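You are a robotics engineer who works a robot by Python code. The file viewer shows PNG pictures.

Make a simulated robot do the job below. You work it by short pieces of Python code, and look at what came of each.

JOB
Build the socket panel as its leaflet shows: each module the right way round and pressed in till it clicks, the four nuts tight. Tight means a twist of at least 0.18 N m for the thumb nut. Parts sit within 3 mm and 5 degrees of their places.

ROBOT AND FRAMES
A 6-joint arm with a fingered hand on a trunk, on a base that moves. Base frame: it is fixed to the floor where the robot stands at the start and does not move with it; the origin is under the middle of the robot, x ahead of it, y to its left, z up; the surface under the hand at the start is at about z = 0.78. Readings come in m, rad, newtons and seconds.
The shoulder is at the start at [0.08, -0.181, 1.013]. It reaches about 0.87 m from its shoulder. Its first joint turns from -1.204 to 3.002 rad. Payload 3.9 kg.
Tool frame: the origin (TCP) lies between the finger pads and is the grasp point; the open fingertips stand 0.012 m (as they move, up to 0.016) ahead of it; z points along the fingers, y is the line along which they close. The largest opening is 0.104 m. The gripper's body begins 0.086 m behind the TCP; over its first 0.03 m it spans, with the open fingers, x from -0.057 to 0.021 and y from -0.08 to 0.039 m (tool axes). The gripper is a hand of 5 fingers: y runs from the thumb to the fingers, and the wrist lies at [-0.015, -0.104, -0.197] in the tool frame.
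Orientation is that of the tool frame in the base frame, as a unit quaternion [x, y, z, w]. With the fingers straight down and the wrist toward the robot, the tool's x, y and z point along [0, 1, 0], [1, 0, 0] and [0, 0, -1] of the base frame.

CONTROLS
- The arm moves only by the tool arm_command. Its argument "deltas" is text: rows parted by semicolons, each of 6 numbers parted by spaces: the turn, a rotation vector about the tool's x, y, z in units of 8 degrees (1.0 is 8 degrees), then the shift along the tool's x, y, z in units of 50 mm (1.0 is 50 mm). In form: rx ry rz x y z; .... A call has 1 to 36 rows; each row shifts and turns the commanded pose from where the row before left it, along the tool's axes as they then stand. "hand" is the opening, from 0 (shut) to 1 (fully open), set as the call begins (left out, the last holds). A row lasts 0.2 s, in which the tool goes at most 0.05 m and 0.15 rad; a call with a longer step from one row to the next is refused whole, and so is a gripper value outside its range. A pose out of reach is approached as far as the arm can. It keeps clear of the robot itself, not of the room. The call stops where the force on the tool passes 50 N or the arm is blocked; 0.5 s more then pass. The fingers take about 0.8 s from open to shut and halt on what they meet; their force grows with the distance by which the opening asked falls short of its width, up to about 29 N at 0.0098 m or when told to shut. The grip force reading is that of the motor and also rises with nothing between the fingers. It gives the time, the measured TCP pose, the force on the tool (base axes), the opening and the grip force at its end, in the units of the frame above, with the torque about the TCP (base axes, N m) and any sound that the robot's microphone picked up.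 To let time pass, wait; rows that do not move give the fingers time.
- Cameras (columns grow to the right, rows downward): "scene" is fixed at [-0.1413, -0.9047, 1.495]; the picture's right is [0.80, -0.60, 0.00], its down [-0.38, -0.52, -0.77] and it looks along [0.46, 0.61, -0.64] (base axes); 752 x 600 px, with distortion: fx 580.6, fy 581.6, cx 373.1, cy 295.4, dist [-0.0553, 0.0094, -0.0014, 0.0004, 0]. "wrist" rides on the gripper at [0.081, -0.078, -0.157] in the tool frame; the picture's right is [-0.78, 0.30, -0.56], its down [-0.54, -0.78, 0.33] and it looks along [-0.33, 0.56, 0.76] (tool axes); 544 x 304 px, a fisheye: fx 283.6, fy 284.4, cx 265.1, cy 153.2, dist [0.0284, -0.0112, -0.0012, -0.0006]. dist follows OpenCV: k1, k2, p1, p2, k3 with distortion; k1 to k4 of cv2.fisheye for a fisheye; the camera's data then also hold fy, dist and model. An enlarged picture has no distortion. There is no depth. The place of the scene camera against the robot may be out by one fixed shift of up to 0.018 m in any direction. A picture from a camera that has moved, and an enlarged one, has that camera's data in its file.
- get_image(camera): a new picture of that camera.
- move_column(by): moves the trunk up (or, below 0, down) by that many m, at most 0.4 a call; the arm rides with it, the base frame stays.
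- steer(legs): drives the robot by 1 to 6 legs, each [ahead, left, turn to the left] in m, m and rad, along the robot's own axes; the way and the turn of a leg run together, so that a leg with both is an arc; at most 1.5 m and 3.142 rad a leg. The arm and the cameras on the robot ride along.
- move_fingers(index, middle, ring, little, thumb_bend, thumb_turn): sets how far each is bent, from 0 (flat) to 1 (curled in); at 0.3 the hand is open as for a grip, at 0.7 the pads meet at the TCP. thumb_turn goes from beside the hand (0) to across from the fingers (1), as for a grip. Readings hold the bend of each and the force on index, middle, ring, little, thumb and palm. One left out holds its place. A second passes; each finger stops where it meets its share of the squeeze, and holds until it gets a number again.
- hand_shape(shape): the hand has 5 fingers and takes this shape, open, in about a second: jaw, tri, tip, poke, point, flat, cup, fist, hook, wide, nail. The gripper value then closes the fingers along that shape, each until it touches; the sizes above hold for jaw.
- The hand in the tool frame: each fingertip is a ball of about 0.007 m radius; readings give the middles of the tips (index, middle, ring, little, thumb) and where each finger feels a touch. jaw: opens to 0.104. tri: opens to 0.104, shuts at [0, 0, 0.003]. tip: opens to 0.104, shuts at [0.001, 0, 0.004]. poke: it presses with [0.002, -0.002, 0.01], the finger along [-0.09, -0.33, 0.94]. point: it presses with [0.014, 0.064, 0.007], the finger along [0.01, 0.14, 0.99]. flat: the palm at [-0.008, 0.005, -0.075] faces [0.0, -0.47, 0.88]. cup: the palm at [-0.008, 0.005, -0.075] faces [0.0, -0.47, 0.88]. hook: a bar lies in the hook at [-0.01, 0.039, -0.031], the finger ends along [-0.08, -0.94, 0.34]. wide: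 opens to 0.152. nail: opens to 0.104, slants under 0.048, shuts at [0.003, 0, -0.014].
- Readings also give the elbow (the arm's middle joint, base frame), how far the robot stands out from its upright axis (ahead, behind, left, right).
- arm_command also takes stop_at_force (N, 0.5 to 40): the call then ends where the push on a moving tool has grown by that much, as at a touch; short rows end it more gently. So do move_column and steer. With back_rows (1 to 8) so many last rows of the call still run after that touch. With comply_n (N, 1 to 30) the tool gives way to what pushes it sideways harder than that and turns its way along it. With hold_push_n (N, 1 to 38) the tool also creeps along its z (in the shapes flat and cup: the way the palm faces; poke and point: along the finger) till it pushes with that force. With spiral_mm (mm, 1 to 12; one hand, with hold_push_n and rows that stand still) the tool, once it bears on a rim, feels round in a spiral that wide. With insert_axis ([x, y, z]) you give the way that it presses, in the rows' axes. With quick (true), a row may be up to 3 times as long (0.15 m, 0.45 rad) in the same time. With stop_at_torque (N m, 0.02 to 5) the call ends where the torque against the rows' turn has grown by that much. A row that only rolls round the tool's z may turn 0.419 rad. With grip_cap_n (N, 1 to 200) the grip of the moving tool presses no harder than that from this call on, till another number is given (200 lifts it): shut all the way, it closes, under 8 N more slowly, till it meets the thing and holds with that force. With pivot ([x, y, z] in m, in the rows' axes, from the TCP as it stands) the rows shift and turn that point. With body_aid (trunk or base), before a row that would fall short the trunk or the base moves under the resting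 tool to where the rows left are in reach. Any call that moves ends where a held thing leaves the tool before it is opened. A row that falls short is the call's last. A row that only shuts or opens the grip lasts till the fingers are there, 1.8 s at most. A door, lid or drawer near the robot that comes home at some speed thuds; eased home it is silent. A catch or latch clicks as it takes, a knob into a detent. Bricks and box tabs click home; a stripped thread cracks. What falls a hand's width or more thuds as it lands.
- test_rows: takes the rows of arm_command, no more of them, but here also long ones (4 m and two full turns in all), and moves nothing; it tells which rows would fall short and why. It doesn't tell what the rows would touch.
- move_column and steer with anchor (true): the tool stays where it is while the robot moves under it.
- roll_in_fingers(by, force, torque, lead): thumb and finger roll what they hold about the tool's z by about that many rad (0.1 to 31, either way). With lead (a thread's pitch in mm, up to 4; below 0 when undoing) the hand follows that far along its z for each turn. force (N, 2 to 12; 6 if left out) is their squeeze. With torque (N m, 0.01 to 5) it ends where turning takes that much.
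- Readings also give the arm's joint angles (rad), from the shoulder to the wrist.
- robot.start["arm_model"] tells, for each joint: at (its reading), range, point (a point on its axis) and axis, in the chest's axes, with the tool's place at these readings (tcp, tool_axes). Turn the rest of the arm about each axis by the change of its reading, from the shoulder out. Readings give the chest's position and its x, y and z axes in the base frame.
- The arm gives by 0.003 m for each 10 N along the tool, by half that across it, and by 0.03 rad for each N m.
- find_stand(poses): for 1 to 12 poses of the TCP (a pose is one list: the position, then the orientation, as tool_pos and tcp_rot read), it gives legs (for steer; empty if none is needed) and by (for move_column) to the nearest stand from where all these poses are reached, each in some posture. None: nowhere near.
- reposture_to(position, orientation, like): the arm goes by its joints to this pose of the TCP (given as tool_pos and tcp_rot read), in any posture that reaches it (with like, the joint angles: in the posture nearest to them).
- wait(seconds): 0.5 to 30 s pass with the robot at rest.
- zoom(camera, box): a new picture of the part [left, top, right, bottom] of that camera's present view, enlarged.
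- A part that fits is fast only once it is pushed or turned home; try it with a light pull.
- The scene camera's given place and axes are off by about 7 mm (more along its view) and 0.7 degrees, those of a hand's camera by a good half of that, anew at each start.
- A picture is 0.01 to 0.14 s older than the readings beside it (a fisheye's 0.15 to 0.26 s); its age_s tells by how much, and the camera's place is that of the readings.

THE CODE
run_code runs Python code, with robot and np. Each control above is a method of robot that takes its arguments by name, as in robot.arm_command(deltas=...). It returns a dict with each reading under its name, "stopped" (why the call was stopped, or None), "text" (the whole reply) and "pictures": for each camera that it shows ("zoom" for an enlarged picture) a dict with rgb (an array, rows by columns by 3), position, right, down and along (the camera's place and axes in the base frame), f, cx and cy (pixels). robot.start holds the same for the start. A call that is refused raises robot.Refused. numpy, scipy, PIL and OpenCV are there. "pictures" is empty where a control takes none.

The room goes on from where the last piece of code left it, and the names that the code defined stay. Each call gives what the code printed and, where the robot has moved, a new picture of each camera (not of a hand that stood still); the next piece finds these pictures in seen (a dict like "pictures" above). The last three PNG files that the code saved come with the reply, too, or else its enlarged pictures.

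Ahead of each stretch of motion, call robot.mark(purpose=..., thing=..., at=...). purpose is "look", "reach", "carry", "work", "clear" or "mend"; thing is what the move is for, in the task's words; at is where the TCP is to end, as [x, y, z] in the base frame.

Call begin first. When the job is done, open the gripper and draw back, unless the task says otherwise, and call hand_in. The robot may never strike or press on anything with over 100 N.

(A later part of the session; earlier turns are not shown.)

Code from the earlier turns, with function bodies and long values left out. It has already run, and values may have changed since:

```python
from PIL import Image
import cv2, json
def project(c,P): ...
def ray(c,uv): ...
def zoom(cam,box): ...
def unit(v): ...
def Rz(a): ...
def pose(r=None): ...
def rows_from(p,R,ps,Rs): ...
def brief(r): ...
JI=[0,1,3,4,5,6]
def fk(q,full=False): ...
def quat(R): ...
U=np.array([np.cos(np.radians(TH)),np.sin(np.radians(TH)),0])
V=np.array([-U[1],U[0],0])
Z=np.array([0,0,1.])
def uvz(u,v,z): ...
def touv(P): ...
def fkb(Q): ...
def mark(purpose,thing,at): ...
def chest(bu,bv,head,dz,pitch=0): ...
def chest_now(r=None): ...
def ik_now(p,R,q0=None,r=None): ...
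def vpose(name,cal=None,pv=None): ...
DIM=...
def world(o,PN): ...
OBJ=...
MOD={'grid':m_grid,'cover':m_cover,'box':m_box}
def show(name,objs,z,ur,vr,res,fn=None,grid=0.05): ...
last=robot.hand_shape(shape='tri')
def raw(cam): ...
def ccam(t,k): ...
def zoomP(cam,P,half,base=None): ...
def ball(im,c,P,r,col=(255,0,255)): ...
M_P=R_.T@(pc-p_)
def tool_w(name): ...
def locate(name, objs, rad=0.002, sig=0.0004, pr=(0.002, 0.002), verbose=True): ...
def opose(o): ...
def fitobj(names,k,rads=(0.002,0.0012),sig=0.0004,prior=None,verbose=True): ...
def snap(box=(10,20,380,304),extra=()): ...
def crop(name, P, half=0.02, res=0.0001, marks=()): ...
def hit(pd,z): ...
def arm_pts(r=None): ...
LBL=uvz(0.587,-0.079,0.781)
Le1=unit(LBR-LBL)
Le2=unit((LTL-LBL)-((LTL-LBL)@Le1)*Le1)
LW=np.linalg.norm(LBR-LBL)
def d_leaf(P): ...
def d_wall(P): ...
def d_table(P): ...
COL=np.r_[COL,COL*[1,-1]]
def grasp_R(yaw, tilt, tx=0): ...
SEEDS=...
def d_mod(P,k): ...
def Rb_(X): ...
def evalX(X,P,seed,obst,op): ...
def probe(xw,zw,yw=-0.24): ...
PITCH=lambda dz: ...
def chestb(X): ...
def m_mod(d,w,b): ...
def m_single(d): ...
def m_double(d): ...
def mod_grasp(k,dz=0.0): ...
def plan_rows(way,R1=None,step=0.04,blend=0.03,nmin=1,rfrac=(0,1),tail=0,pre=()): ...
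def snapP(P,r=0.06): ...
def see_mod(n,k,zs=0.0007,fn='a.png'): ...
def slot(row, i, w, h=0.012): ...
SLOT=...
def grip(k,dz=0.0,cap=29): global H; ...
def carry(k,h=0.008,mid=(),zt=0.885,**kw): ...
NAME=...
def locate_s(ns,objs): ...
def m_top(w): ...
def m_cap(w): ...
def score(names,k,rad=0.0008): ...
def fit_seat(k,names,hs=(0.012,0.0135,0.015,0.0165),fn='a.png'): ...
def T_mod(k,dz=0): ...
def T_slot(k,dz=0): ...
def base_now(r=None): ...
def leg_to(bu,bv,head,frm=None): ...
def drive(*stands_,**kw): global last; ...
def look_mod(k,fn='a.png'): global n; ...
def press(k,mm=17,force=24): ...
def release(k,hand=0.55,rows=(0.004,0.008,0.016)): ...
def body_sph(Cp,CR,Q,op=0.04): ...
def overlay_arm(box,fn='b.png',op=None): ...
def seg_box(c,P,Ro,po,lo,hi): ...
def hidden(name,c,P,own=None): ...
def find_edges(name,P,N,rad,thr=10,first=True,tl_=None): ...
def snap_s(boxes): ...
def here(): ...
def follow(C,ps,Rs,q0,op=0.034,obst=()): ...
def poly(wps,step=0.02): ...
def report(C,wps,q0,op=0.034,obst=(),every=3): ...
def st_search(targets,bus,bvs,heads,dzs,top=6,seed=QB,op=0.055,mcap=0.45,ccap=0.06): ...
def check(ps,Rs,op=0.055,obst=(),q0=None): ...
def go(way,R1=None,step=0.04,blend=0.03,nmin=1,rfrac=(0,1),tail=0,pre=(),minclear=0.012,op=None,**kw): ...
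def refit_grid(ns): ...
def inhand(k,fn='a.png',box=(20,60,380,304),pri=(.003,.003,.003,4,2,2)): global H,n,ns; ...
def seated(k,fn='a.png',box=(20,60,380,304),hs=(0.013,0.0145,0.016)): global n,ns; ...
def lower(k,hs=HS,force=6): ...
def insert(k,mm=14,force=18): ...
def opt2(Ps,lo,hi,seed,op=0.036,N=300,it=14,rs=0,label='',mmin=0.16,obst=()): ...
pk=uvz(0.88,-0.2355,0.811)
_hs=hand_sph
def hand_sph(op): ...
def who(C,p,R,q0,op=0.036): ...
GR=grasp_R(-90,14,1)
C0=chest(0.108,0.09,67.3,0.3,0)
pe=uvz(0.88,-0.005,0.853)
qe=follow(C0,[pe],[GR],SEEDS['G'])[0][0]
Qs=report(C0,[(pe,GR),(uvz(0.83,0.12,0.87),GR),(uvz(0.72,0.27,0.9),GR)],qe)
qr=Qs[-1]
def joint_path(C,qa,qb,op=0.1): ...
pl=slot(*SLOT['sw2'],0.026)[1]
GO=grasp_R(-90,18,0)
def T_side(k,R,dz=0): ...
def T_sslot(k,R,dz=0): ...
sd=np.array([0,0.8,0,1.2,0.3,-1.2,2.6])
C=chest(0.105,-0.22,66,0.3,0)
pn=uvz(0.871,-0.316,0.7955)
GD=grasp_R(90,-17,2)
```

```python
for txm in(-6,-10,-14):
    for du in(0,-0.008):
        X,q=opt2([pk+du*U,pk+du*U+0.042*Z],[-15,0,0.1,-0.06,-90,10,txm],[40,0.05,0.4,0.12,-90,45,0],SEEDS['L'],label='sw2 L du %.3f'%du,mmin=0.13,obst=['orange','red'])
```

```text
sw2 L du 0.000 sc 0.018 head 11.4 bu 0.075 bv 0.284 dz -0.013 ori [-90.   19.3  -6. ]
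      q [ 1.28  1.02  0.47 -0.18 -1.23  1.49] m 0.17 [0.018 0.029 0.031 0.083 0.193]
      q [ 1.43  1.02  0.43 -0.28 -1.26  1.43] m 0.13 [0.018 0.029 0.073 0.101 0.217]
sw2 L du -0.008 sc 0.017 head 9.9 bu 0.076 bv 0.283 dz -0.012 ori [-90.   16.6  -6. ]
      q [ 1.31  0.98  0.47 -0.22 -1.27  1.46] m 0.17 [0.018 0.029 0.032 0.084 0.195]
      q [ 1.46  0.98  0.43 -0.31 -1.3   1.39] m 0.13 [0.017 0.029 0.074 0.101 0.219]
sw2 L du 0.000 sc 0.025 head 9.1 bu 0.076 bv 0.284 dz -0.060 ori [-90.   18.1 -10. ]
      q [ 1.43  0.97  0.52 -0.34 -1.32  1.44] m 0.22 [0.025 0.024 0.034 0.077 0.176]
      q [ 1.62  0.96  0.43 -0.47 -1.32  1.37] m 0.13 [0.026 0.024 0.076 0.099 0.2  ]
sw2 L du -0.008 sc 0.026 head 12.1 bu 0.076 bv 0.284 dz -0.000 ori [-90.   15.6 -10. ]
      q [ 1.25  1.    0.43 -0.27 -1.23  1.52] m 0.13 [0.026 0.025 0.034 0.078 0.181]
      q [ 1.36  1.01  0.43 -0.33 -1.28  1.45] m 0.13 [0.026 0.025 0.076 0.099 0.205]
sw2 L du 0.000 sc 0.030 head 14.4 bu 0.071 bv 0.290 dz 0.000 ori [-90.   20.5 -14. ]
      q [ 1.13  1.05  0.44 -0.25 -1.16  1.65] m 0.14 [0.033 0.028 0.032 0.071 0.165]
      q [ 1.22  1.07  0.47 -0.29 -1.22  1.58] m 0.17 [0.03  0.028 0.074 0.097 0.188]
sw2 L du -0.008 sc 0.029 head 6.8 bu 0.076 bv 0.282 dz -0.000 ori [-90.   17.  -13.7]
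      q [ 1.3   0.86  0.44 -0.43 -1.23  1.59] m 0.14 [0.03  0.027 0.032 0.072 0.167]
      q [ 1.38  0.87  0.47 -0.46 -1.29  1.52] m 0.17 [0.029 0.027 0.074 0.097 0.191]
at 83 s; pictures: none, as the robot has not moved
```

```python
pl=slot(*SLOT['sw2'],0.0)[1]
S,m,Q=st_search([(pl+0.018*Z,GR),(pl+0.045*Z,GR),(pl+0.068*Z,GR)],np.arange(-0.3,0.0,0.015),np.arange(-0.4,0.0,0.02),[45,52,60,67.3,75,82],[0.3],top=10,seed=np.array([-0.6,1.0,0,1.2,-1.9,1.3,-0.3]),op=0.036)
i=np.argmax(m.min(1));print(S[i],Q[i][:,JI].round(2))
j=[a for a in range(len(S)) if S[a][2]==67.3];i=j[np.argmax(m[j].min(1))];print(S[i],m[i],Q[i][:,JI].round(2))
```

```text
[-0.18 -0.24 67.3   0.3 ] m [0.32 0.33 0.3 ] clear [0.091 0.105 0.116]
[-0.165 -0.24  67.3    0.3  ] m [0.35 0.31 0.29] clear [0.091 0.105 0.116]
[-0.165 -0.1   52.     0.3  ] m [0.29 0.32 0.3 ] clear [0.091 0.105 0.116]
[-0.165 -0.32  75.     0.3  ] m [0.29 0.32 0.28] clear [0.091 0.105 0.116]
[-0.15 -0.1  52.    0.3 ] m [0.31 0.31 0.28] clear [0.091 0.105 0.116]
[-0.18 -0.3  75.    0.3 ] m [0.34 0.35 0.28] clear [0.091 0.105 0.116]
[-0.21 -0.22 67.3   0.3 ] m [0.31 0.35 0.28] clear [0.091 0.105 0.116]
[-0.195 -0.16  60.     0.3  ] m [0.32 0.35 0.28] clear [0.091 0.105 0.116]
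[-1.2e-01 -4.0e-02  4.5e+01  3.0e-01] m [0.29 0.29 0.28] clear [0.091 0.105 0.116]
[-0.135 -0.38  82.     0.3  ] m [0.3  0.31 0.27] clear [0.091 0.105 0.116]
(np.float64(-0.17999999999999988), np.float64(-0.23999999999999988), 67.3, 0.3) [[ 0.02  1.03  0.83 -2.54  1.63 -0.52]
 [-0.05  1.11  0.92 -2.44  1.68 -0.48]
 [-0.11  1.17  0.98 -2.36  1.7  -0.45]]
(np.float64(-0.17999999999999988), np.float64(-0.23999999999999988), 67.3, 0.3) [0.32064706 0.33100358 0.29889059] [[ 0.02  1.03  0.83 -2.54  1.63 -0.52]
 [-0.05  1.11  0.92 -2.44  1.68 -0.48]
 [-0.11  1.17  0.98 -2.36  1.7  -0.45]]
at 83 s; pictures: none, as the robot has not moved
```

```python
C0=chest(0.108,0.09,67.3,0.3,0);pe=uvz(0.88,-0.005,0.853)
Qs=report(C0,[(pe,GR),(uvz(0.858,0.10,0.856),GR),(uvz(0.82,0.2,0.868),GR),(uvz(0.775,0.29,0.90),GR)],qe,every=2)
qr=Qs[-1];joint_path(C0,np.array(last['joint angles']),qr)
Qs=report(C0,[(uvz(0.775,0.29,0.90),GR),(uvz(0.775,0.29,0.94),GR)],qr);qr=Qs[-1];joint_path(C0,np.array(last['joint angles']),qr)
def sweep(b0,b1,op=None,q=None,N=9,obst=()):
    # clearance of the frozen arm while the base runs one leg
    leg=leg_to(*b1,b0);Cp0,CR0=chest_now();bn=base_now();q=np.array(last['joint angles']) if q is None else q
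    Rn=Rz(bn[2]);off=Rn.T@(Cp0-uvz(bn[0],bn[1],0));Ro=Rn.T@CR0;Cs=[];Rs=[];col=[]
    for t_ in np.linspace(0,1,N):
        th=leg[2]*t_;Vm=np.eye(2) if abs(th)<1e-6 else np.array([[np.sin(th),-(1-np.cos(th))],[1-np.cos(th),np.sin(th)]])/th
        d=Vm@np.array(leg[:2])*t_;b=uvz(b0[0],b0[1],0)+Rz(b0[2])@np.r_[d,0];Rh=Rz(b0[2]+np.degrees(th));Cs.append(b+Rh@off);Rs.append(Rh@Ro)
        cp=touv(b+np.c_[COL,np.zeros(8)]@Rh.T);col.append((0.295+0.009*cp[:,1]-cp[:,0]).min())
    Q=np.tile(q,(N,1));S,r=body_sph(np.array(Cs),np.array(Rs),Q,op or last['width']);tp=np.array(Cs)+np.array(Rs)@fkb(Q[:1])[0][0]
    print('   sweep: leaf %.3f wall %.3f column %.3f'%((d_leaf(S)-r).min(),(d_wall(S)-r).min(),min(col)),[round(float((d_mod(S,k)-r).min()),3) for k in obst],'tool',touv(tp[[0,N//2,-1]]).round(3).tolist())
sweep(base_now(),(0.108,0.09,67.3))
```

```text
[ 0.88  -0.005  0.853] [-0.94  1.27  0.65 -1.64  0.99 -0.78] m 0.20 [0.119 0.018 0.07 ]
[0.873 0.03  0.854] [-0.88  1.29  0.7  -1.7   1.05 -0.7 ] m 0.18 [0.132 0.026 0.071]
[0.865 0.065 0.855] [-0.78  1.3   0.74 -1.8   1.14 -0.65] m 0.17 [0.147 0.033 0.072]
[0.858 0.1   0.856] [-0.64  1.29  0.76 -1.92  1.23 -0.61] m 0.18 [0.167 0.041 0.073]
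[0.845 0.133 0.86 ] [-0.54  1.28  0.82 -2.01  1.32 -0.56] m 0.19 [0.181 0.054 0.077]
[0.833 0.167 0.864] [-0.41  1.26  0.86 -2.11  1.42 -0.52] m 0.21 [0.188 0.067 0.081]
[0.82  0.2   0.868] [-0.27  1.22  0.88 -2.23  1.52 -0.51] m 0.25 [0.193 0.08  0.085]
[0.805 0.23  0.879] [-0.18  1.2   0.93 -2.3   1.62 -0.48] m 0.27 [0.202 0.095 0.096]
[0.79  0.26  0.889] [-0.08  1.17  0.97 -2.38  1.72 -0.46] m 0.29 [0.213 0.11  0.106]
[0.775 0.29  0.9  ] [ 0.04  1.12  0.99 -2.48  1.81 -0.46] m 0.20 [0.221 0.125 0.117]
min margin 0.17 min clear [0.119 0.018 0.07 ] max step 0.08
[[0.47, 0.38, 0.9], [0.51, 0.44, 0.93], [0.54, 0.49, 0.98], [0.54, 0.53, 1.01], [0.53, 0.57, 1.03], [0.51, 0.6, 1.03], [0.49, 0.61, 1.0], [0.5, 0.6, 0.95], [0.53, 0.58, 0.9], [0.58, 0.53, 0.86], [0.65, 0.46, 0.84], [0.72, 0.38, 0.85], [0.77, 0.29, 0.9]]
leaf 0.208 wall 0.125 table 0.013
[0.775 0.29  0.9  ] [ 0.04  1.12  0.99 -2.48  1.81 -0.46] m 0.20 [0.221 0.125 0.117]
[0.775 0.29  0.94 ] [-0.03  1.22  1.08 -2.34  1.86 -0.42] m 0.15 [0.225 0.125 0.157]
min margin 0.15 min clear [0.221 0.125 0.117] max step 0.07
[[0.47, 0.38, 0.9], [0.51, 0.44, 0.94], [0.54, 0.49, 0.98], [0.54, 0.53, 1.02], [0.53, 0.57, 1.04], [0.51, 0.59, 1.04], [0.49, 0.6, 1.01], [0.49, 0.59, 0.97], [0.52, 0.56, 0.92], [0.58, 0.51, 0.88], [0.65, 0.45, 0.87], [0.72, 0.37, 0.89], [0.78, 0.29, 0.94]]
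leaf 0.198 wall 0.125 table 0.041
   sweep: leaf 0.132 wall 0.377 column 0.023 [] tool [[0.498, 0.041, 0.897], [0.499, 0.213, 0.897], [0.462, 0.381, 0.897]]
at 83 s; pictures: none, as the robot has not moved
```

```python
mark('reach',NAME['sw2'],pk)
last=robot.hand_shape(shape='tip');brief(last);print(last['fingertips'])
go(pose()[0]+0.045*Z,hand=0.36,nmin=3,op=0.1)
print(last['fingertips'])
drive((0.107,0.09,67.3))
```

```text
t 84.1 stop None pos [ 0.4778 -0.1522  0.8947] yaw/pitch/roll [-22.02  -0.89  -0.5 ] F [0.8, -0.1, 0.0] T [0.02, 0.01, 0.0] w 0.0993 ff [0.0, 0.0, 0.1, 0.0, 0.0, 0.0] {}
[[0.0003, 0.058, 0.002], [-0.0083, -0.0045, -0.0416], [-0.0258, -0.007, -0.0557], [-0.0352, -0.0087, -0.0617], [-0.0008, -0.0586, 0.0025]]
   check: margin 0.27 leaf/wall/table [0.12  0.36  0.124] q end [-0.26  0.21  2.25 -0.42 -1.7   1.09]
t 85.7 stop None pos [ 0.4788 -0.153   0.9413] yaw/pitch/roll [-22.02  -0.89  -0.5 ] F [-0.1, 0.2, -0.2] T [0.0, -0.01, 0.0] w 0.0359 ff [0.0, 0.1, 0.1, 0.1, 0.0, 0.0] {}
   err uvz mm [ 1.2 -0.4  1.6] ang [0. 0. 0.]
[[0.0001, 0.0252, 0.0041], [-0.0095, -0.0045, -0.0472], [-0.0258, -0.007, -0.0557], [-0.0352, -0.0087, -0.0617], [0.0006, -0.0252, 0.0033]]
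t 87.9 stop None pos [0.573  0.1799 0.9399] yaw/pitch/roll [ 3.24 -1.05 -0.05] F [0.4, 0.1, -1.0] T [-0.02, -0.03, 0.01] w 0.0365 ff [0.0, 0.0, 0.0, 0.0, 0.0, 0.0] {}
   base [ 0.104  0.087 67.437] tool uvz [0.462 0.384 0.94 ]
at 88 s; pictures: scene, wrist
```

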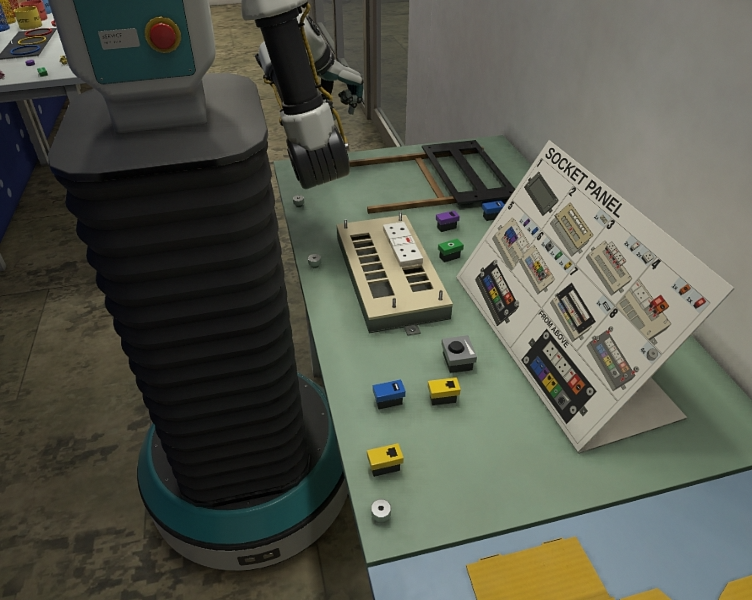

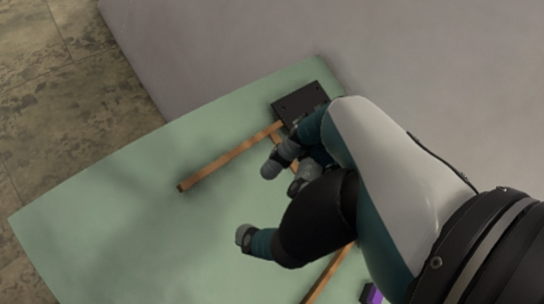

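```python
z=zoom('scene',[220,200,370,320]);im=z['rgb'].copy();c=ccam(z,'s');bx,by,bh=last['robot x, y, heading']
for P in np.c_[COL,np.full(8,0.78)]@Rz(np.degrees(bh)).T+[bx,by,0]:
    for h in(-0.1,-0.05,0,0.05,0.1):
        q=project(c,P+h*Z)[0];cv2.circle(im,(int(q[0]),int(q[1])),3 if h==0 else 1,(255,0,255),-1)
Image.fromarray(im).save('a.png')
n=snap((60,0,240,170));im=show(n,[np.array([uvz(0.939+0.0075*v,v,0) for v in np.arange(0.6,1.8,0.1)])],0.0,(0.8,1.1),(0.6,1.8),0.001,'o1.png')
pr_=uvz(0.77,0.29,0.94);qr,m,_=ik_now(pr_,GR,qr);print(qr.round(2),m);joint_path(chest_now(),np.array(last['joint angles']),qr,0.036)
```

```text
[-0.06  1.25  0.    1.09 -2.3   1.84 -0.4 ] 0.16423515347371676
[[0.46, 0.38, 0.94], [0.51, 0.44, 0.98], [0.54, 0.49, 1.02], [0.54, 0.53, 1.06], [0.53, 0.57, 1.08], [0.51, 0.6, 1.08], [0.49, 0.61, 1.05], [0.49, 0.61, 1.0], [0.51, 0.58, 0.95], [0.56, 0.53, 0.9], [0.64, 0.46, 0.88], [0.71, 0.38, 0.89], [0.77, 0.29, 0.94]]
leaf 0.200 wall 0.130 table 0.069
at 88 s; pictures: a.png, o1.png
```

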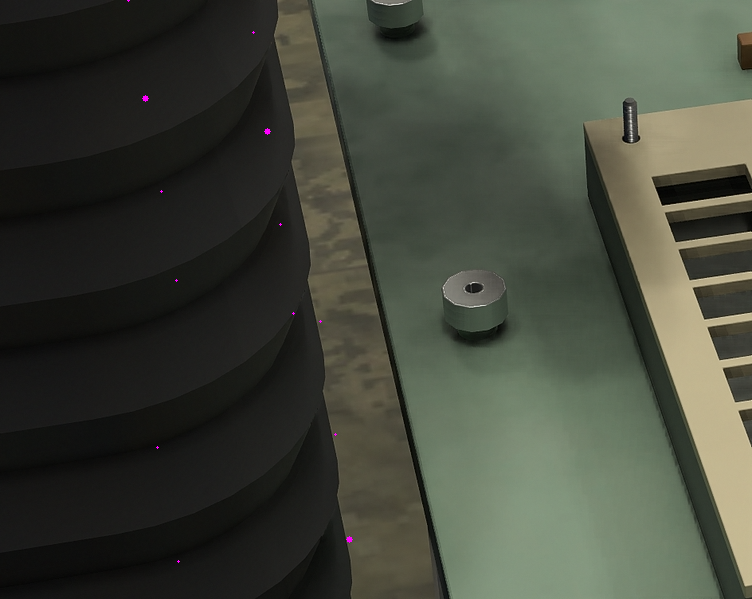

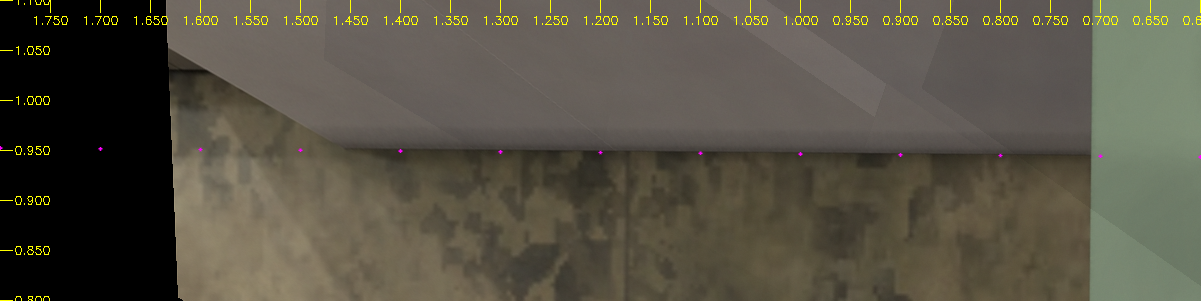

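```python
last=robot.reposture_to(position=pr_.tolist(),orientation=quat(GR),like=qr.tolist());brief(last);print(last['joint angles'],last['trunk travel left (down, up)'])
overlay_arm([230,0,560,264])
pc=pose()[0]+pose()[1]@M_P
z=zoomP('scene',pc+[0,0,-0.04],65);im=z['rgb'].copy();ball(im,ccam(z,'s'),pc,0.015);Image.fromarray(im).save('a.png')
```

```text
t 94.4 stop None pos [ 0.8233 -0.0243  0.9392] yaw/pitch/roll [-112.92  -13.3    -4.36] F [0.1, -0.2, 0.4] T [0.0, -0.01, 0.0] w 0.0365 ff [0.0, 0.0, 0.0, 0.0, 0.1, 0.0] {}
[-0.08, 1.264, 0.0, 1.112, -2.278, 1.845, -0.382] [-0.434, 0.024]
at 94 s; pictures: scene, wrist, b.png, a.png
```

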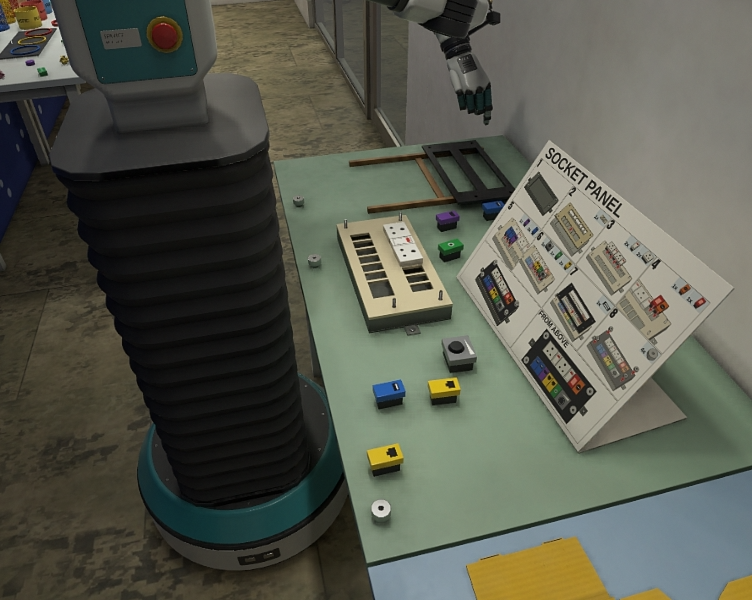

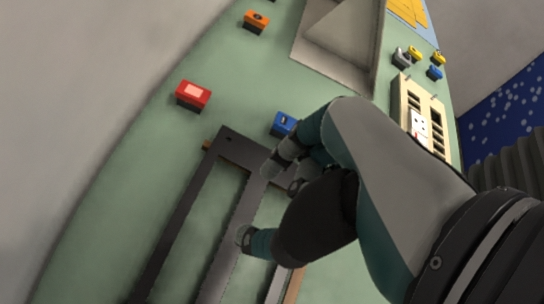

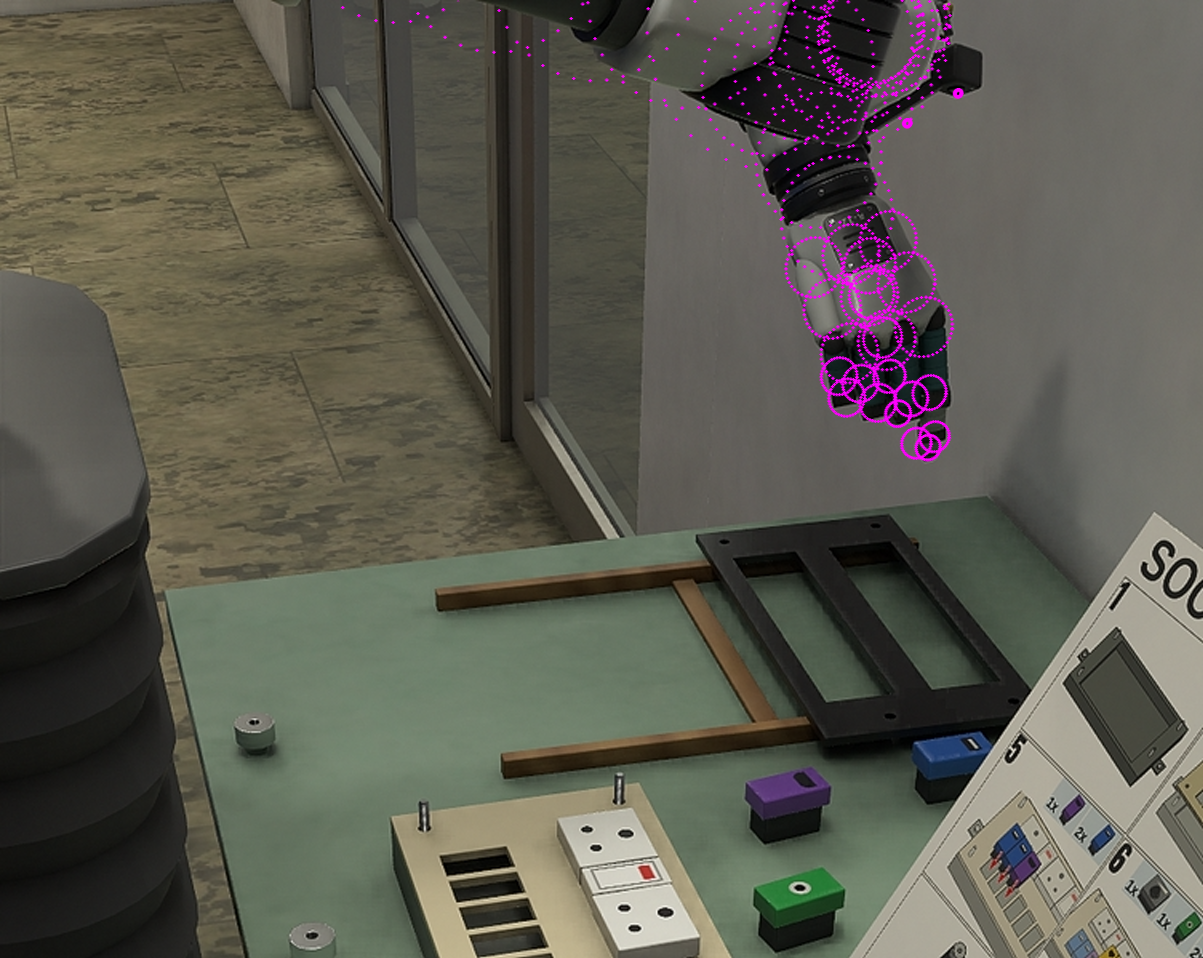

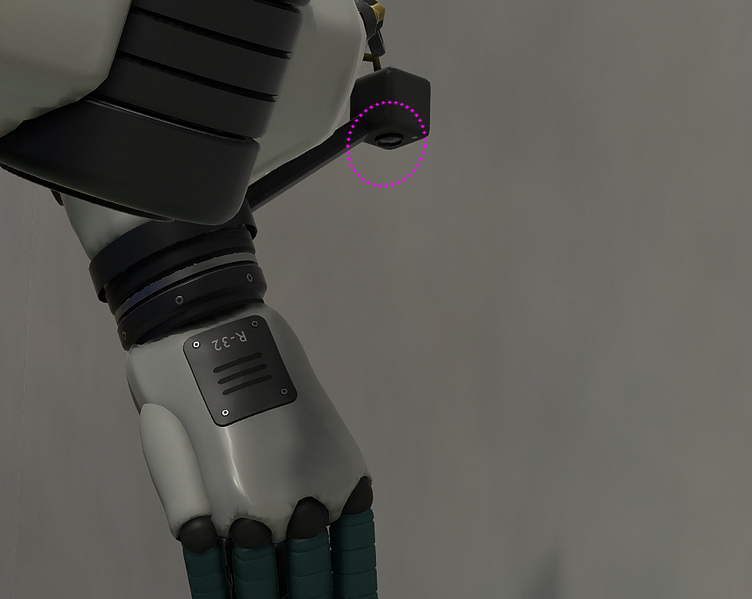

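```python
def hand_sph(op):
    P,r=_hs(op);r=r.copy();P=P.copy();P[-2]=[0.083,-0.089,-0.168];r[-2]=0.017;P[-1]=[0.045,-0.08,-0.155];r[-1]=0.008;return P,r
def d_wall(P): return 0.940+0.007*(P@V)-P@U
def C_shift(bu,bv):
    Cp,CR=chest_now();b=base_now();return Cp+uvz(bu-b[0],bv-b[1],0),CR
res_=[]
for bv in(-0.08,-0.11,-0.14,-0.17,-0.2):
    for tl in(13,15,17,19,21):
        for du in(0,-0.006,-0.012):
            for tx in(0,3):
                R=grasp_R(-90,tl,tx);Qs,ms,cl=follow(C_shift(0.106,bv),[pk+du*U,pk+du*U+0.04*Z],[R,R],SEEDS['G'],0.036)
                res_.append((min(cl[:,0].min()+0.003,cl[:,1].min())+min(0,ms.min()-0.12)*0.1,bv,tl,du,tx,ms.round(2),cl[:,:2].round(3).tolist(),Qs[:,[0,3]].round(2).tolist()))
for x in sorted(res_,key=lambda x:-x[0])[:12]: print('%.4f'%x[0],*x[1:])
Cp,CR=chest_now();print(Cp+CR@fk(np.array(last['joint angles']))[0]-pose()[0])
```

```text
0.0154 -0.14 19 0 0 [0.25 0.12] [[0.018, 0.018], [0.012, 0.018]] [[-0.66, 0.55], [-1.03, 0.74]]
0.0152 -0.17 19 0 0 [0.25 0.17] [[0.017, 0.018], [0.012, 0.018]] [[-0.56, 0.55], [-0.92, 0.74]]
0.0152 -0.2 19 0 0 [0.23 0.19] [[0.014, 0.018], [0.012, 0.018]] [[-0.45, 0.53], [-0.77, 0.72]]
0.0147 -0.17 17 -0.006 0 [0.26 0.17] [[0.018, 0.018], [0.012, 0.018]] [[-0.58, 0.56], [-0.94, 0.74]]
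0.0146 -0.2 17 -0.006 0 [0.24 0.18] [[0.016, 0.018], [0.012, 0.018]] [[-0.46, 0.54], [-0.79, 0.73]]
0.0145 -0.17 15 -0.012 0 [0.26 0.16] [[0.02, 0.017], [0.012, 0.017]] [[-0.6, 0.56], [-0.96, 0.75]]
0.0144 -0.2 15 -0.012 0 [0.25 0.17] [[0.018, 0.017], [0.011, 0.017]] [[-0.48, 0.55], [-0.81, 0.73]]
0.0130 -0.17 17 0 3 [0.24 0.15] [[0.022, 0.013], [0.014, 0.013]] [[-0.62, 0.54], [-1.0, 0.73]]
0.0130 -0.2 17 0 3 [0.23 0.17] [[0.02, 0.013], [0.014, 0.013]] [[-0.5, 0.53], [-0.85, 0.72]]
0.0124 -0.17 15 -0.006 3 [0.25 0.13] [[0.024, 0.012], [0.015, 0.012]] [[-0.63, 0.55], [-1.02, 0.74]]
0.0124 -0.2 15 -0.006 3 [0.24 0.16] [[0.022, 0.012], [0.014, 0.012]] [[-0.52, 0.54], [-0.87, 0.72]]
0.0122 -0.14 17 -0.006 0 [0.26 0.09] [[0.02, 0.018], [0.012, 0.018]] [[-0.68, 0.56], [-1.06, 0.75]]
[-0.00254804  0.00010177  0.00421472]
at 94 s; pictures: none, as the robot has not moved
```

```python
GR=grasp_R(-90,18.3,0)
pe=uvz(0.880,0.017,0.842)
go([uvz(0.81,0.2,0.88),uvz(0.86,0.09,0.858),pe],GR,blend=0.05,step=0.03,minclear=0.012,op=0.036)
n=snap((100,0,380,304))
print(last['joint angles'],last['trunk travel left (down, up)'])
for k in('orange','sw2','red','blue1'): P,N=world(OBJ[k],MOD[k](DIM));print(k,np.nanmedian(np.abs(find_edges(n,P,N,0.003)[2])))
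locate(n,['orange','sw2'],0.004);p,R=here();print(touv(p),touv(pose()[0]))
Image.fromarray(show(n,['orange','sw2'],0.8118,(0.74,0.98),(-0.4,0.05),0.0004)).save('o1.png')
b=base_now();qn=ik_now(*here(),q0=last['joint angles'])[0];sweep(b,(b[0]-0.001,b[1]-0.2525,b[2]),q=qn,obst=['orange','sw2'],N=26)
print(robot.test_rows(deltas=rows_from(p,R,[p-0.033*Z],[R]))['text']);print(robot.test_rows(deltas=rows_from(p,R,[p+0.012*Z],[R]))['text'])
overlay_arm([330,0,660,264])
```

```text
check: margin 0.12 leaf/wall/table [0.132 0.018 0.059] q end [-0.81  1.24  0.67 -1.84  1.03 -0.64]
t 97.5 stop None pos [ 0.8218 -0.3182  0.8427] yaw/pitch/roll [-113.15  -16.63   -7.33] F [0.1, -0.9, 0.2] T [-0.01, -0.01, 0.01] w 0.0365 ff [0.0, 0.1, 0.1, 0.0, 0.0, 0.1] {}
   err uvz mm [1.1 0.4 0.7] ang [-0.24  0.29  0.17]
[-0.853, 1.264, 0.0, 0.691, -1.817, 1.025, -0.62] [-0.434, 0.024]
orange 0.0017059514784454203
sw2 0.0009161421280342353
code86:7: RuntimeWarning: All-NaN slice encountered
  for k in('orange','sw2','red','blue1'): P,N=world(OBJ[k],MOD[k](DIM));print(k,np.nanmedian(np.abs(find_edges(n,P,N,0.003)[2])))
red nan
blue1 nan
locate w46 54 1.87 [-1.  -0.8 -1.1  0.4  2.4 -0.6]
[0.8814885  0.01715214 0.84019042] [0.8810803  0.01743534 0.8427    ]
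   sweep: leaf 0.020 wall 0.015 column 0.030 [0.017, 0.017] tool [[0.881, 0.017, 0.84], [0.881, -0.114, 0.84], [0.88, -0.235, 0.84]]
every row is in reach
fingertips at the last pose, as now bent (base frame): [[0.813, -0.343, 0.807], [0.801, -0.305, 0.853], [0.786, -0.296, 0.856], [0.774, -0.29, 0.858], [0.832, -0.294, 0.808]]
every row is in reach
fingertips at the last pose, as now bent (base frame): [[0.812, -0.343, 0.852], [0.801, -0.306, 0.898], [0.785, -0.296, 0.901], [0.774, -0.29, 0.903], [0.832, -0.294, 0.853]]
at 98 s; pictures: scene, wrist, o1.png, b.png
```

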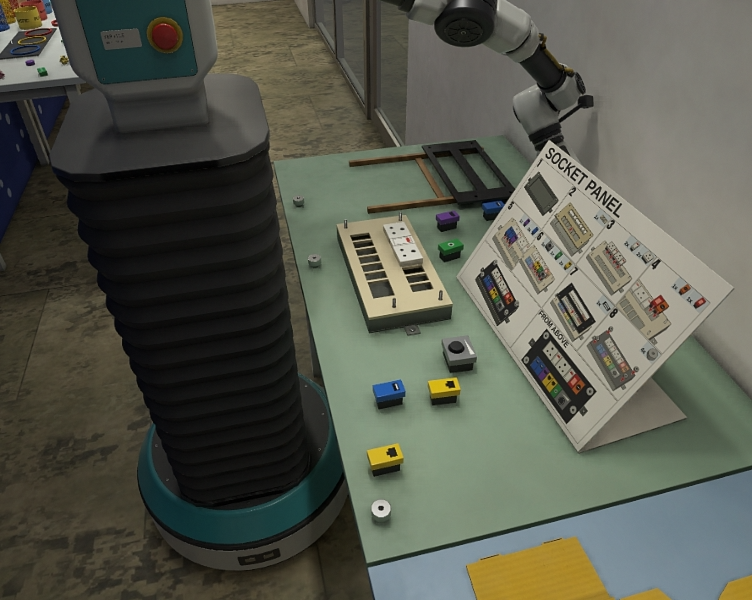

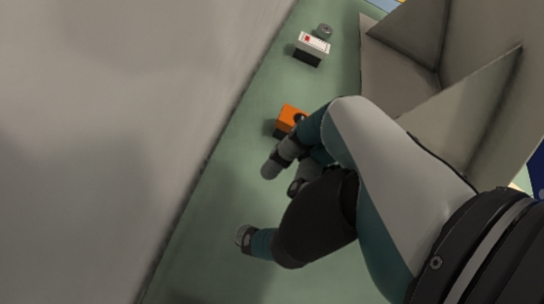

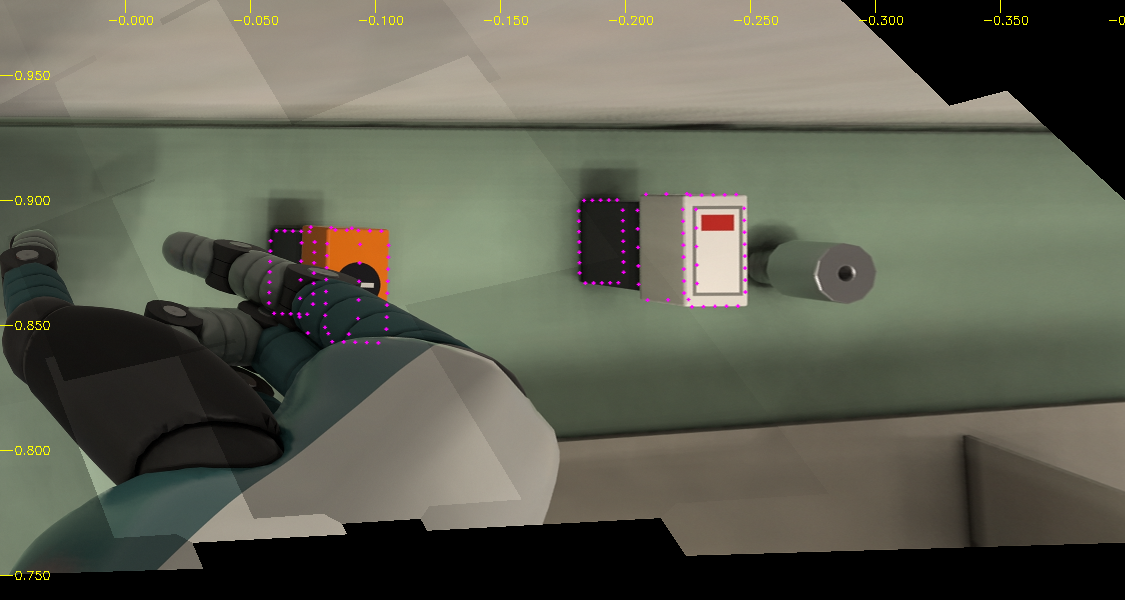

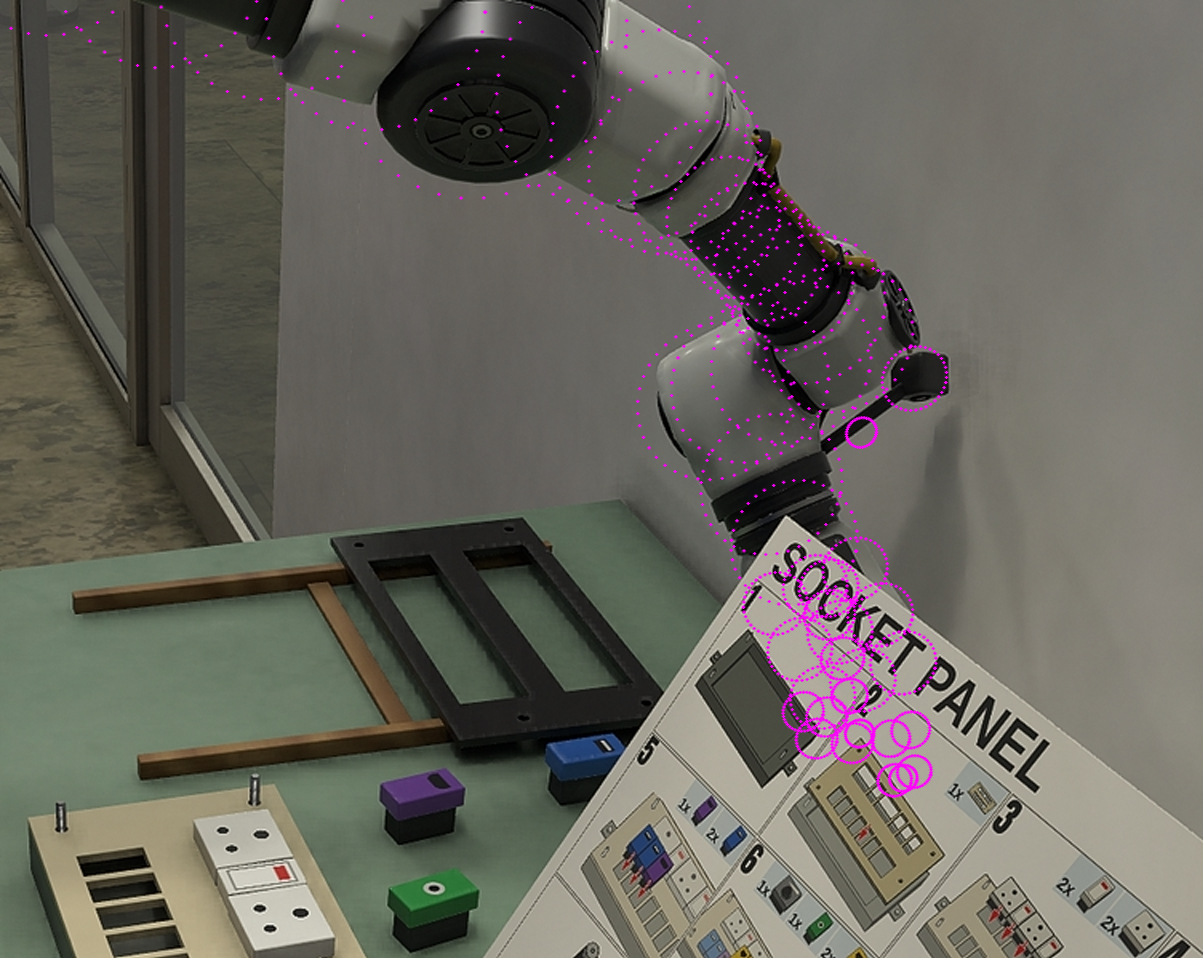

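```python
zb=zoom('wrist',[340,0,544,204]);R_,p_=vpose(n);cb=dict(zb,right=R_[:,0],down=R_[:,1],along=R_[:,2],position=p_)
Ln=np.cross(Le1,Le2);Ln=Ln*np.sign(Ln@U)
wb=raw('wrist');cw=dict(wb,right=R_[:,0],down=R_[:,1],along=R_[:,2],position=p_)
d=ray(cw,[(522,45)])[0];ap=p_+d*((LBL+0.003*Ln-p_)@Ln/(d@Ln));print('apex',touv(ap),(ap-LBL)@Le1,(ap-LBL)@Le2)
print('2nd strut foot',touv(hit((p_,ray(cw,[(366,33)])[0]),0.783)),touv(hit((p_,ray(cw,[(438,73)])[0]),0.783)),'foot corner',touv(hit((p_,ray(cw,[(360,13)])[0]),0.783)))
Lb=unit(np.cross(Z,Le1));Lb=Lb*np.sign(Lb@U)
def strut(a,b_top,foot): return LBL+a*Le1+0.002*Z,LBL+a*Le1+b_top*Le2,LBL+a*Le1+foot*Lb
a1=(ap-LBL)@Le1;bt=(ap-LBL)@Le2
im=cv2.resize(wb['rgb'],None,fx=2.5,fy=2.5,interpolation=cv2.INTER_CUBIC)
for a in(a1,LW-a1):
    A,B,C_=strut(a,bt,0.18)
    for X,Y in((A,B),(B,C_),(A,C_)):
        for q in project(cw,X+(Y-X)*np.linspace(0,1,15)[:,None]): cv2.circle(im,(int(q[0]*2.5+1),int(q[1]*2.5+1)),2,(255,0,255),-1)
Image.fromarray(im).save('a.png')
```

```text
apex [ 0.71191706 -0.15423467  0.98545662] 0.08398398434457606 0.23665317564787733
2nd strut foot [ 0.78969002 -0.4011331   0.783     ] [ 0.6088362 -0.4194125  0.783    ] foot corner [ 0.80614954 -0.47712898  0.783     ]
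at 98 s; pictures: a.png
```

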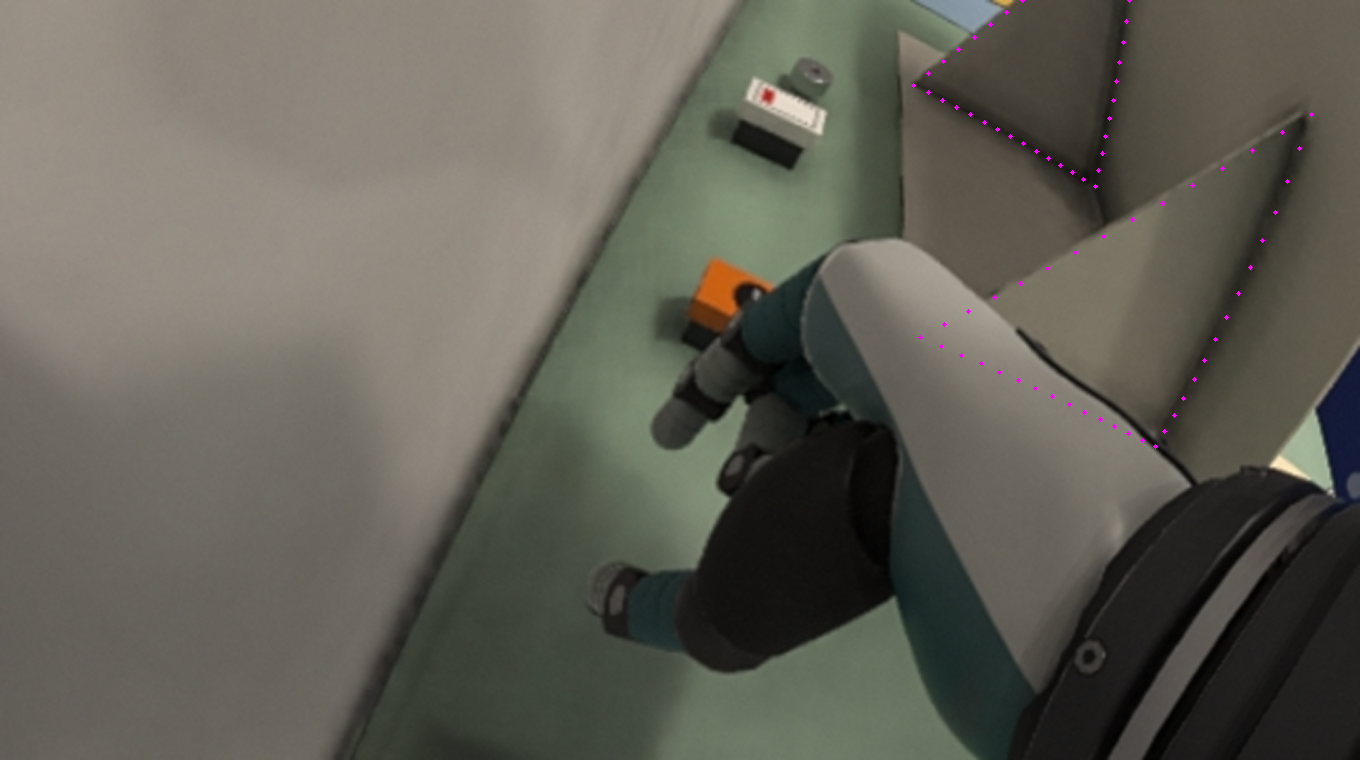

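```python
_dl=d_leaf
STR=[strut(a,bt+0.005,0.183) for a in(a1,LW-a1)]
def d_seg(P,A,B): d=B-A;t_=np.clip((P-A)@d/(d@d),0,1);return np.linalg.norm(P-A-t_[...,None]*d,axis=-1)
def d_leaf(P): return np.minimum(_dl(P),np.minimum(d_seg(P,STR[0][1],STR[0][2]),d_seg(P,STR[1][1],STR[1][2]))-0.003)
b=base_now();tgt=(b[0]-0.0015,b[1]-0.2525,b[2]);sweep(b,tgt,q=qn,obst=['orange','sw2'],N=26)
p,R=here();Qs,ms,cl=follow(C_shift(*tgt[:2]),[p+uvz(-0.0015,-0.2525,dz_) for dz_ in(0,-0.015,-0.03)],[R]*3,qn,0.036);print(cl.round(3),ms.round(2))
assert cl[:,:2].min()>0.011
print(leg_to(*tgt))
drive(tgt,stop_at_force=6)
n=snap((180,100,330,290));print(last['joint angles'])
overlay_arm([400,20,700,260])
```

```text
sweep: leaf 0.019 wall 0.016 column 0.031 [0.017, 0.017] tool [[0.881, 0.017, 0.84], [0.881, -0.114, 0.84], [0.88, -0.235, 0.84]]
[[0.019 0.016 0.057]
 [0.027 0.016 0.042]
 [0.015 0.016 0.027]] [0.23 0.28 0.19]
[-0.25250422441741416, 0.00034154261833149036, 0.0]
t 103.2 stop None pos [ 0.7277 -0.5493  0.8423] yaw/pitch/roll [-113.15  -16.63   -7.33] F [0.0, 0.4, -0.7] T [0.02, -0.02, 0.02] w 0.0365 ff [0.1, 0.1, 0.1, 0.1, 0.1, 0.0] {}
   base [ 0.104 -0.161 67.609] tool uvz [ 0.882 -0.232  0.842]
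[-0.846, 1.262, 0.0, 0.688, -1.82, 1.028, -0.621]
at 103 s; pictures: scene, wrist, b.png
```

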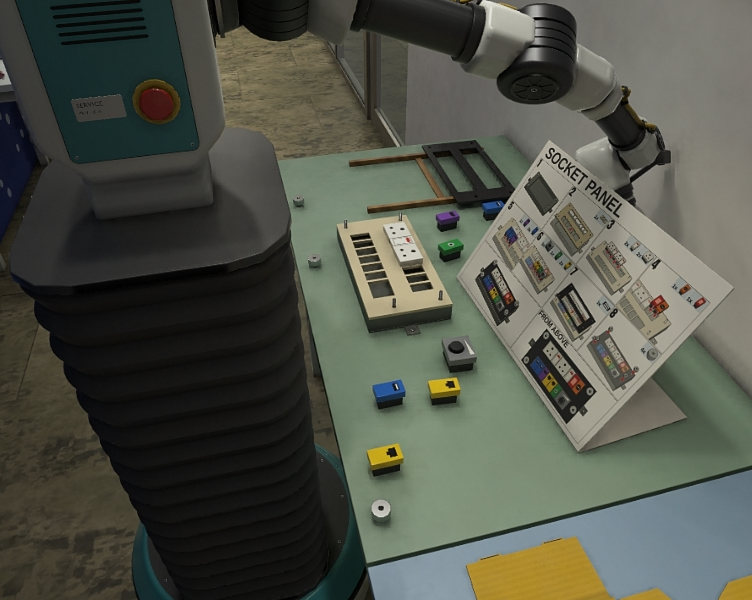

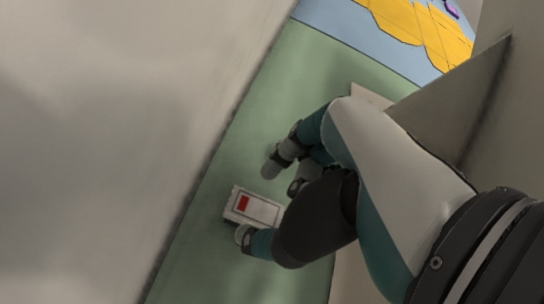

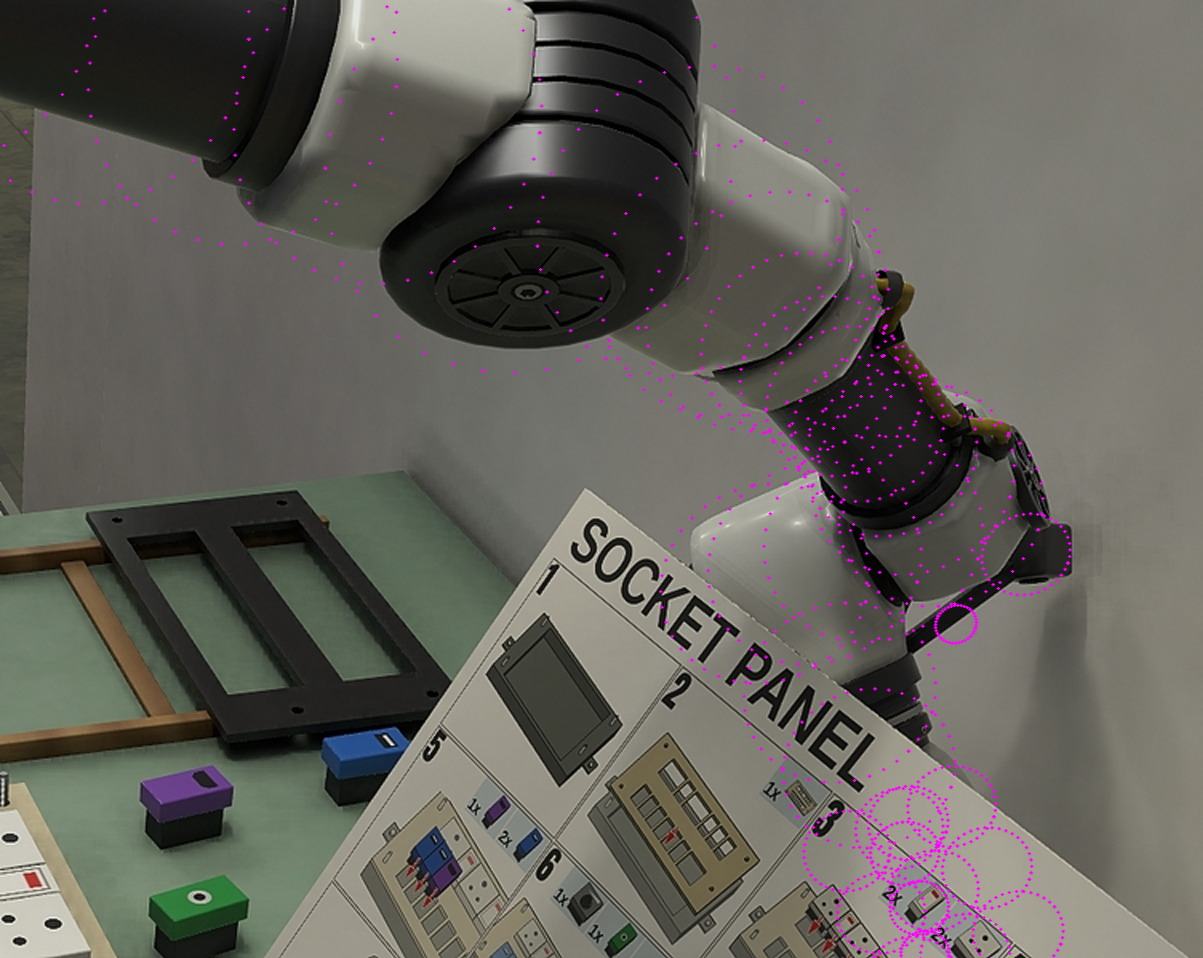

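```python
def look_side(k,fn='a.png'):
    global n
    n=snapP(opose(OBJ[k])[1],0.04);o=OBJ[k].copy()
    best=None
    for d0 in[(0,0),(0.002,0),(-0.002,0),(0,0.002),(0,-0.002)]:
        OBJ[k]=o+np.r_[d0,0,0];fitobj(n,k,(0.002,0.001),sig=0.0008,prior=(np.r_[o[:2],0.8118,o[3]],np.array([.01,.01,.0007,10])),verbose=False);s=score([n],k)
        if best is None or s>best[0]:best=(s,OBJ[k].copy())
    OBJ[k]=best[1];print('  moved',((OBJ[k]-o)*[1000,1000,1000,1]).round(1),'score',round(best[0]))
    P=world(OBJ[k],MOD[k](DIM))[0];Image.fromarray(crop(n,opose(OBJ[k])[1]-0.005*Z,0.045,0.00014,P[~hidden(n,vpose(n)[1],P)])).save(fn)
    p,R=tool_w(n);print('  tool - module',(touv(p-opose(OBJ[k])[1])*1000).round(1),'yaw',OBJ[k][3].round(1))
look_side('sw2');print(last['fingertips'])
```

```text
moved [-0.1 -0.9 -0.1 -0.4] score 12
  tool - module [ 2.4  1.1 29.2] yaw 0.4
[[0.0, 0.0257, 0.0038], [-0.0095, -0.0045, -0.0472], [-0.0258, -0.007, -0.0557], [-0.0352, -0.0087, -0.0617], [0.0004, -0.0264, 0.0036]]
at 103 s; pictures: a.png
```

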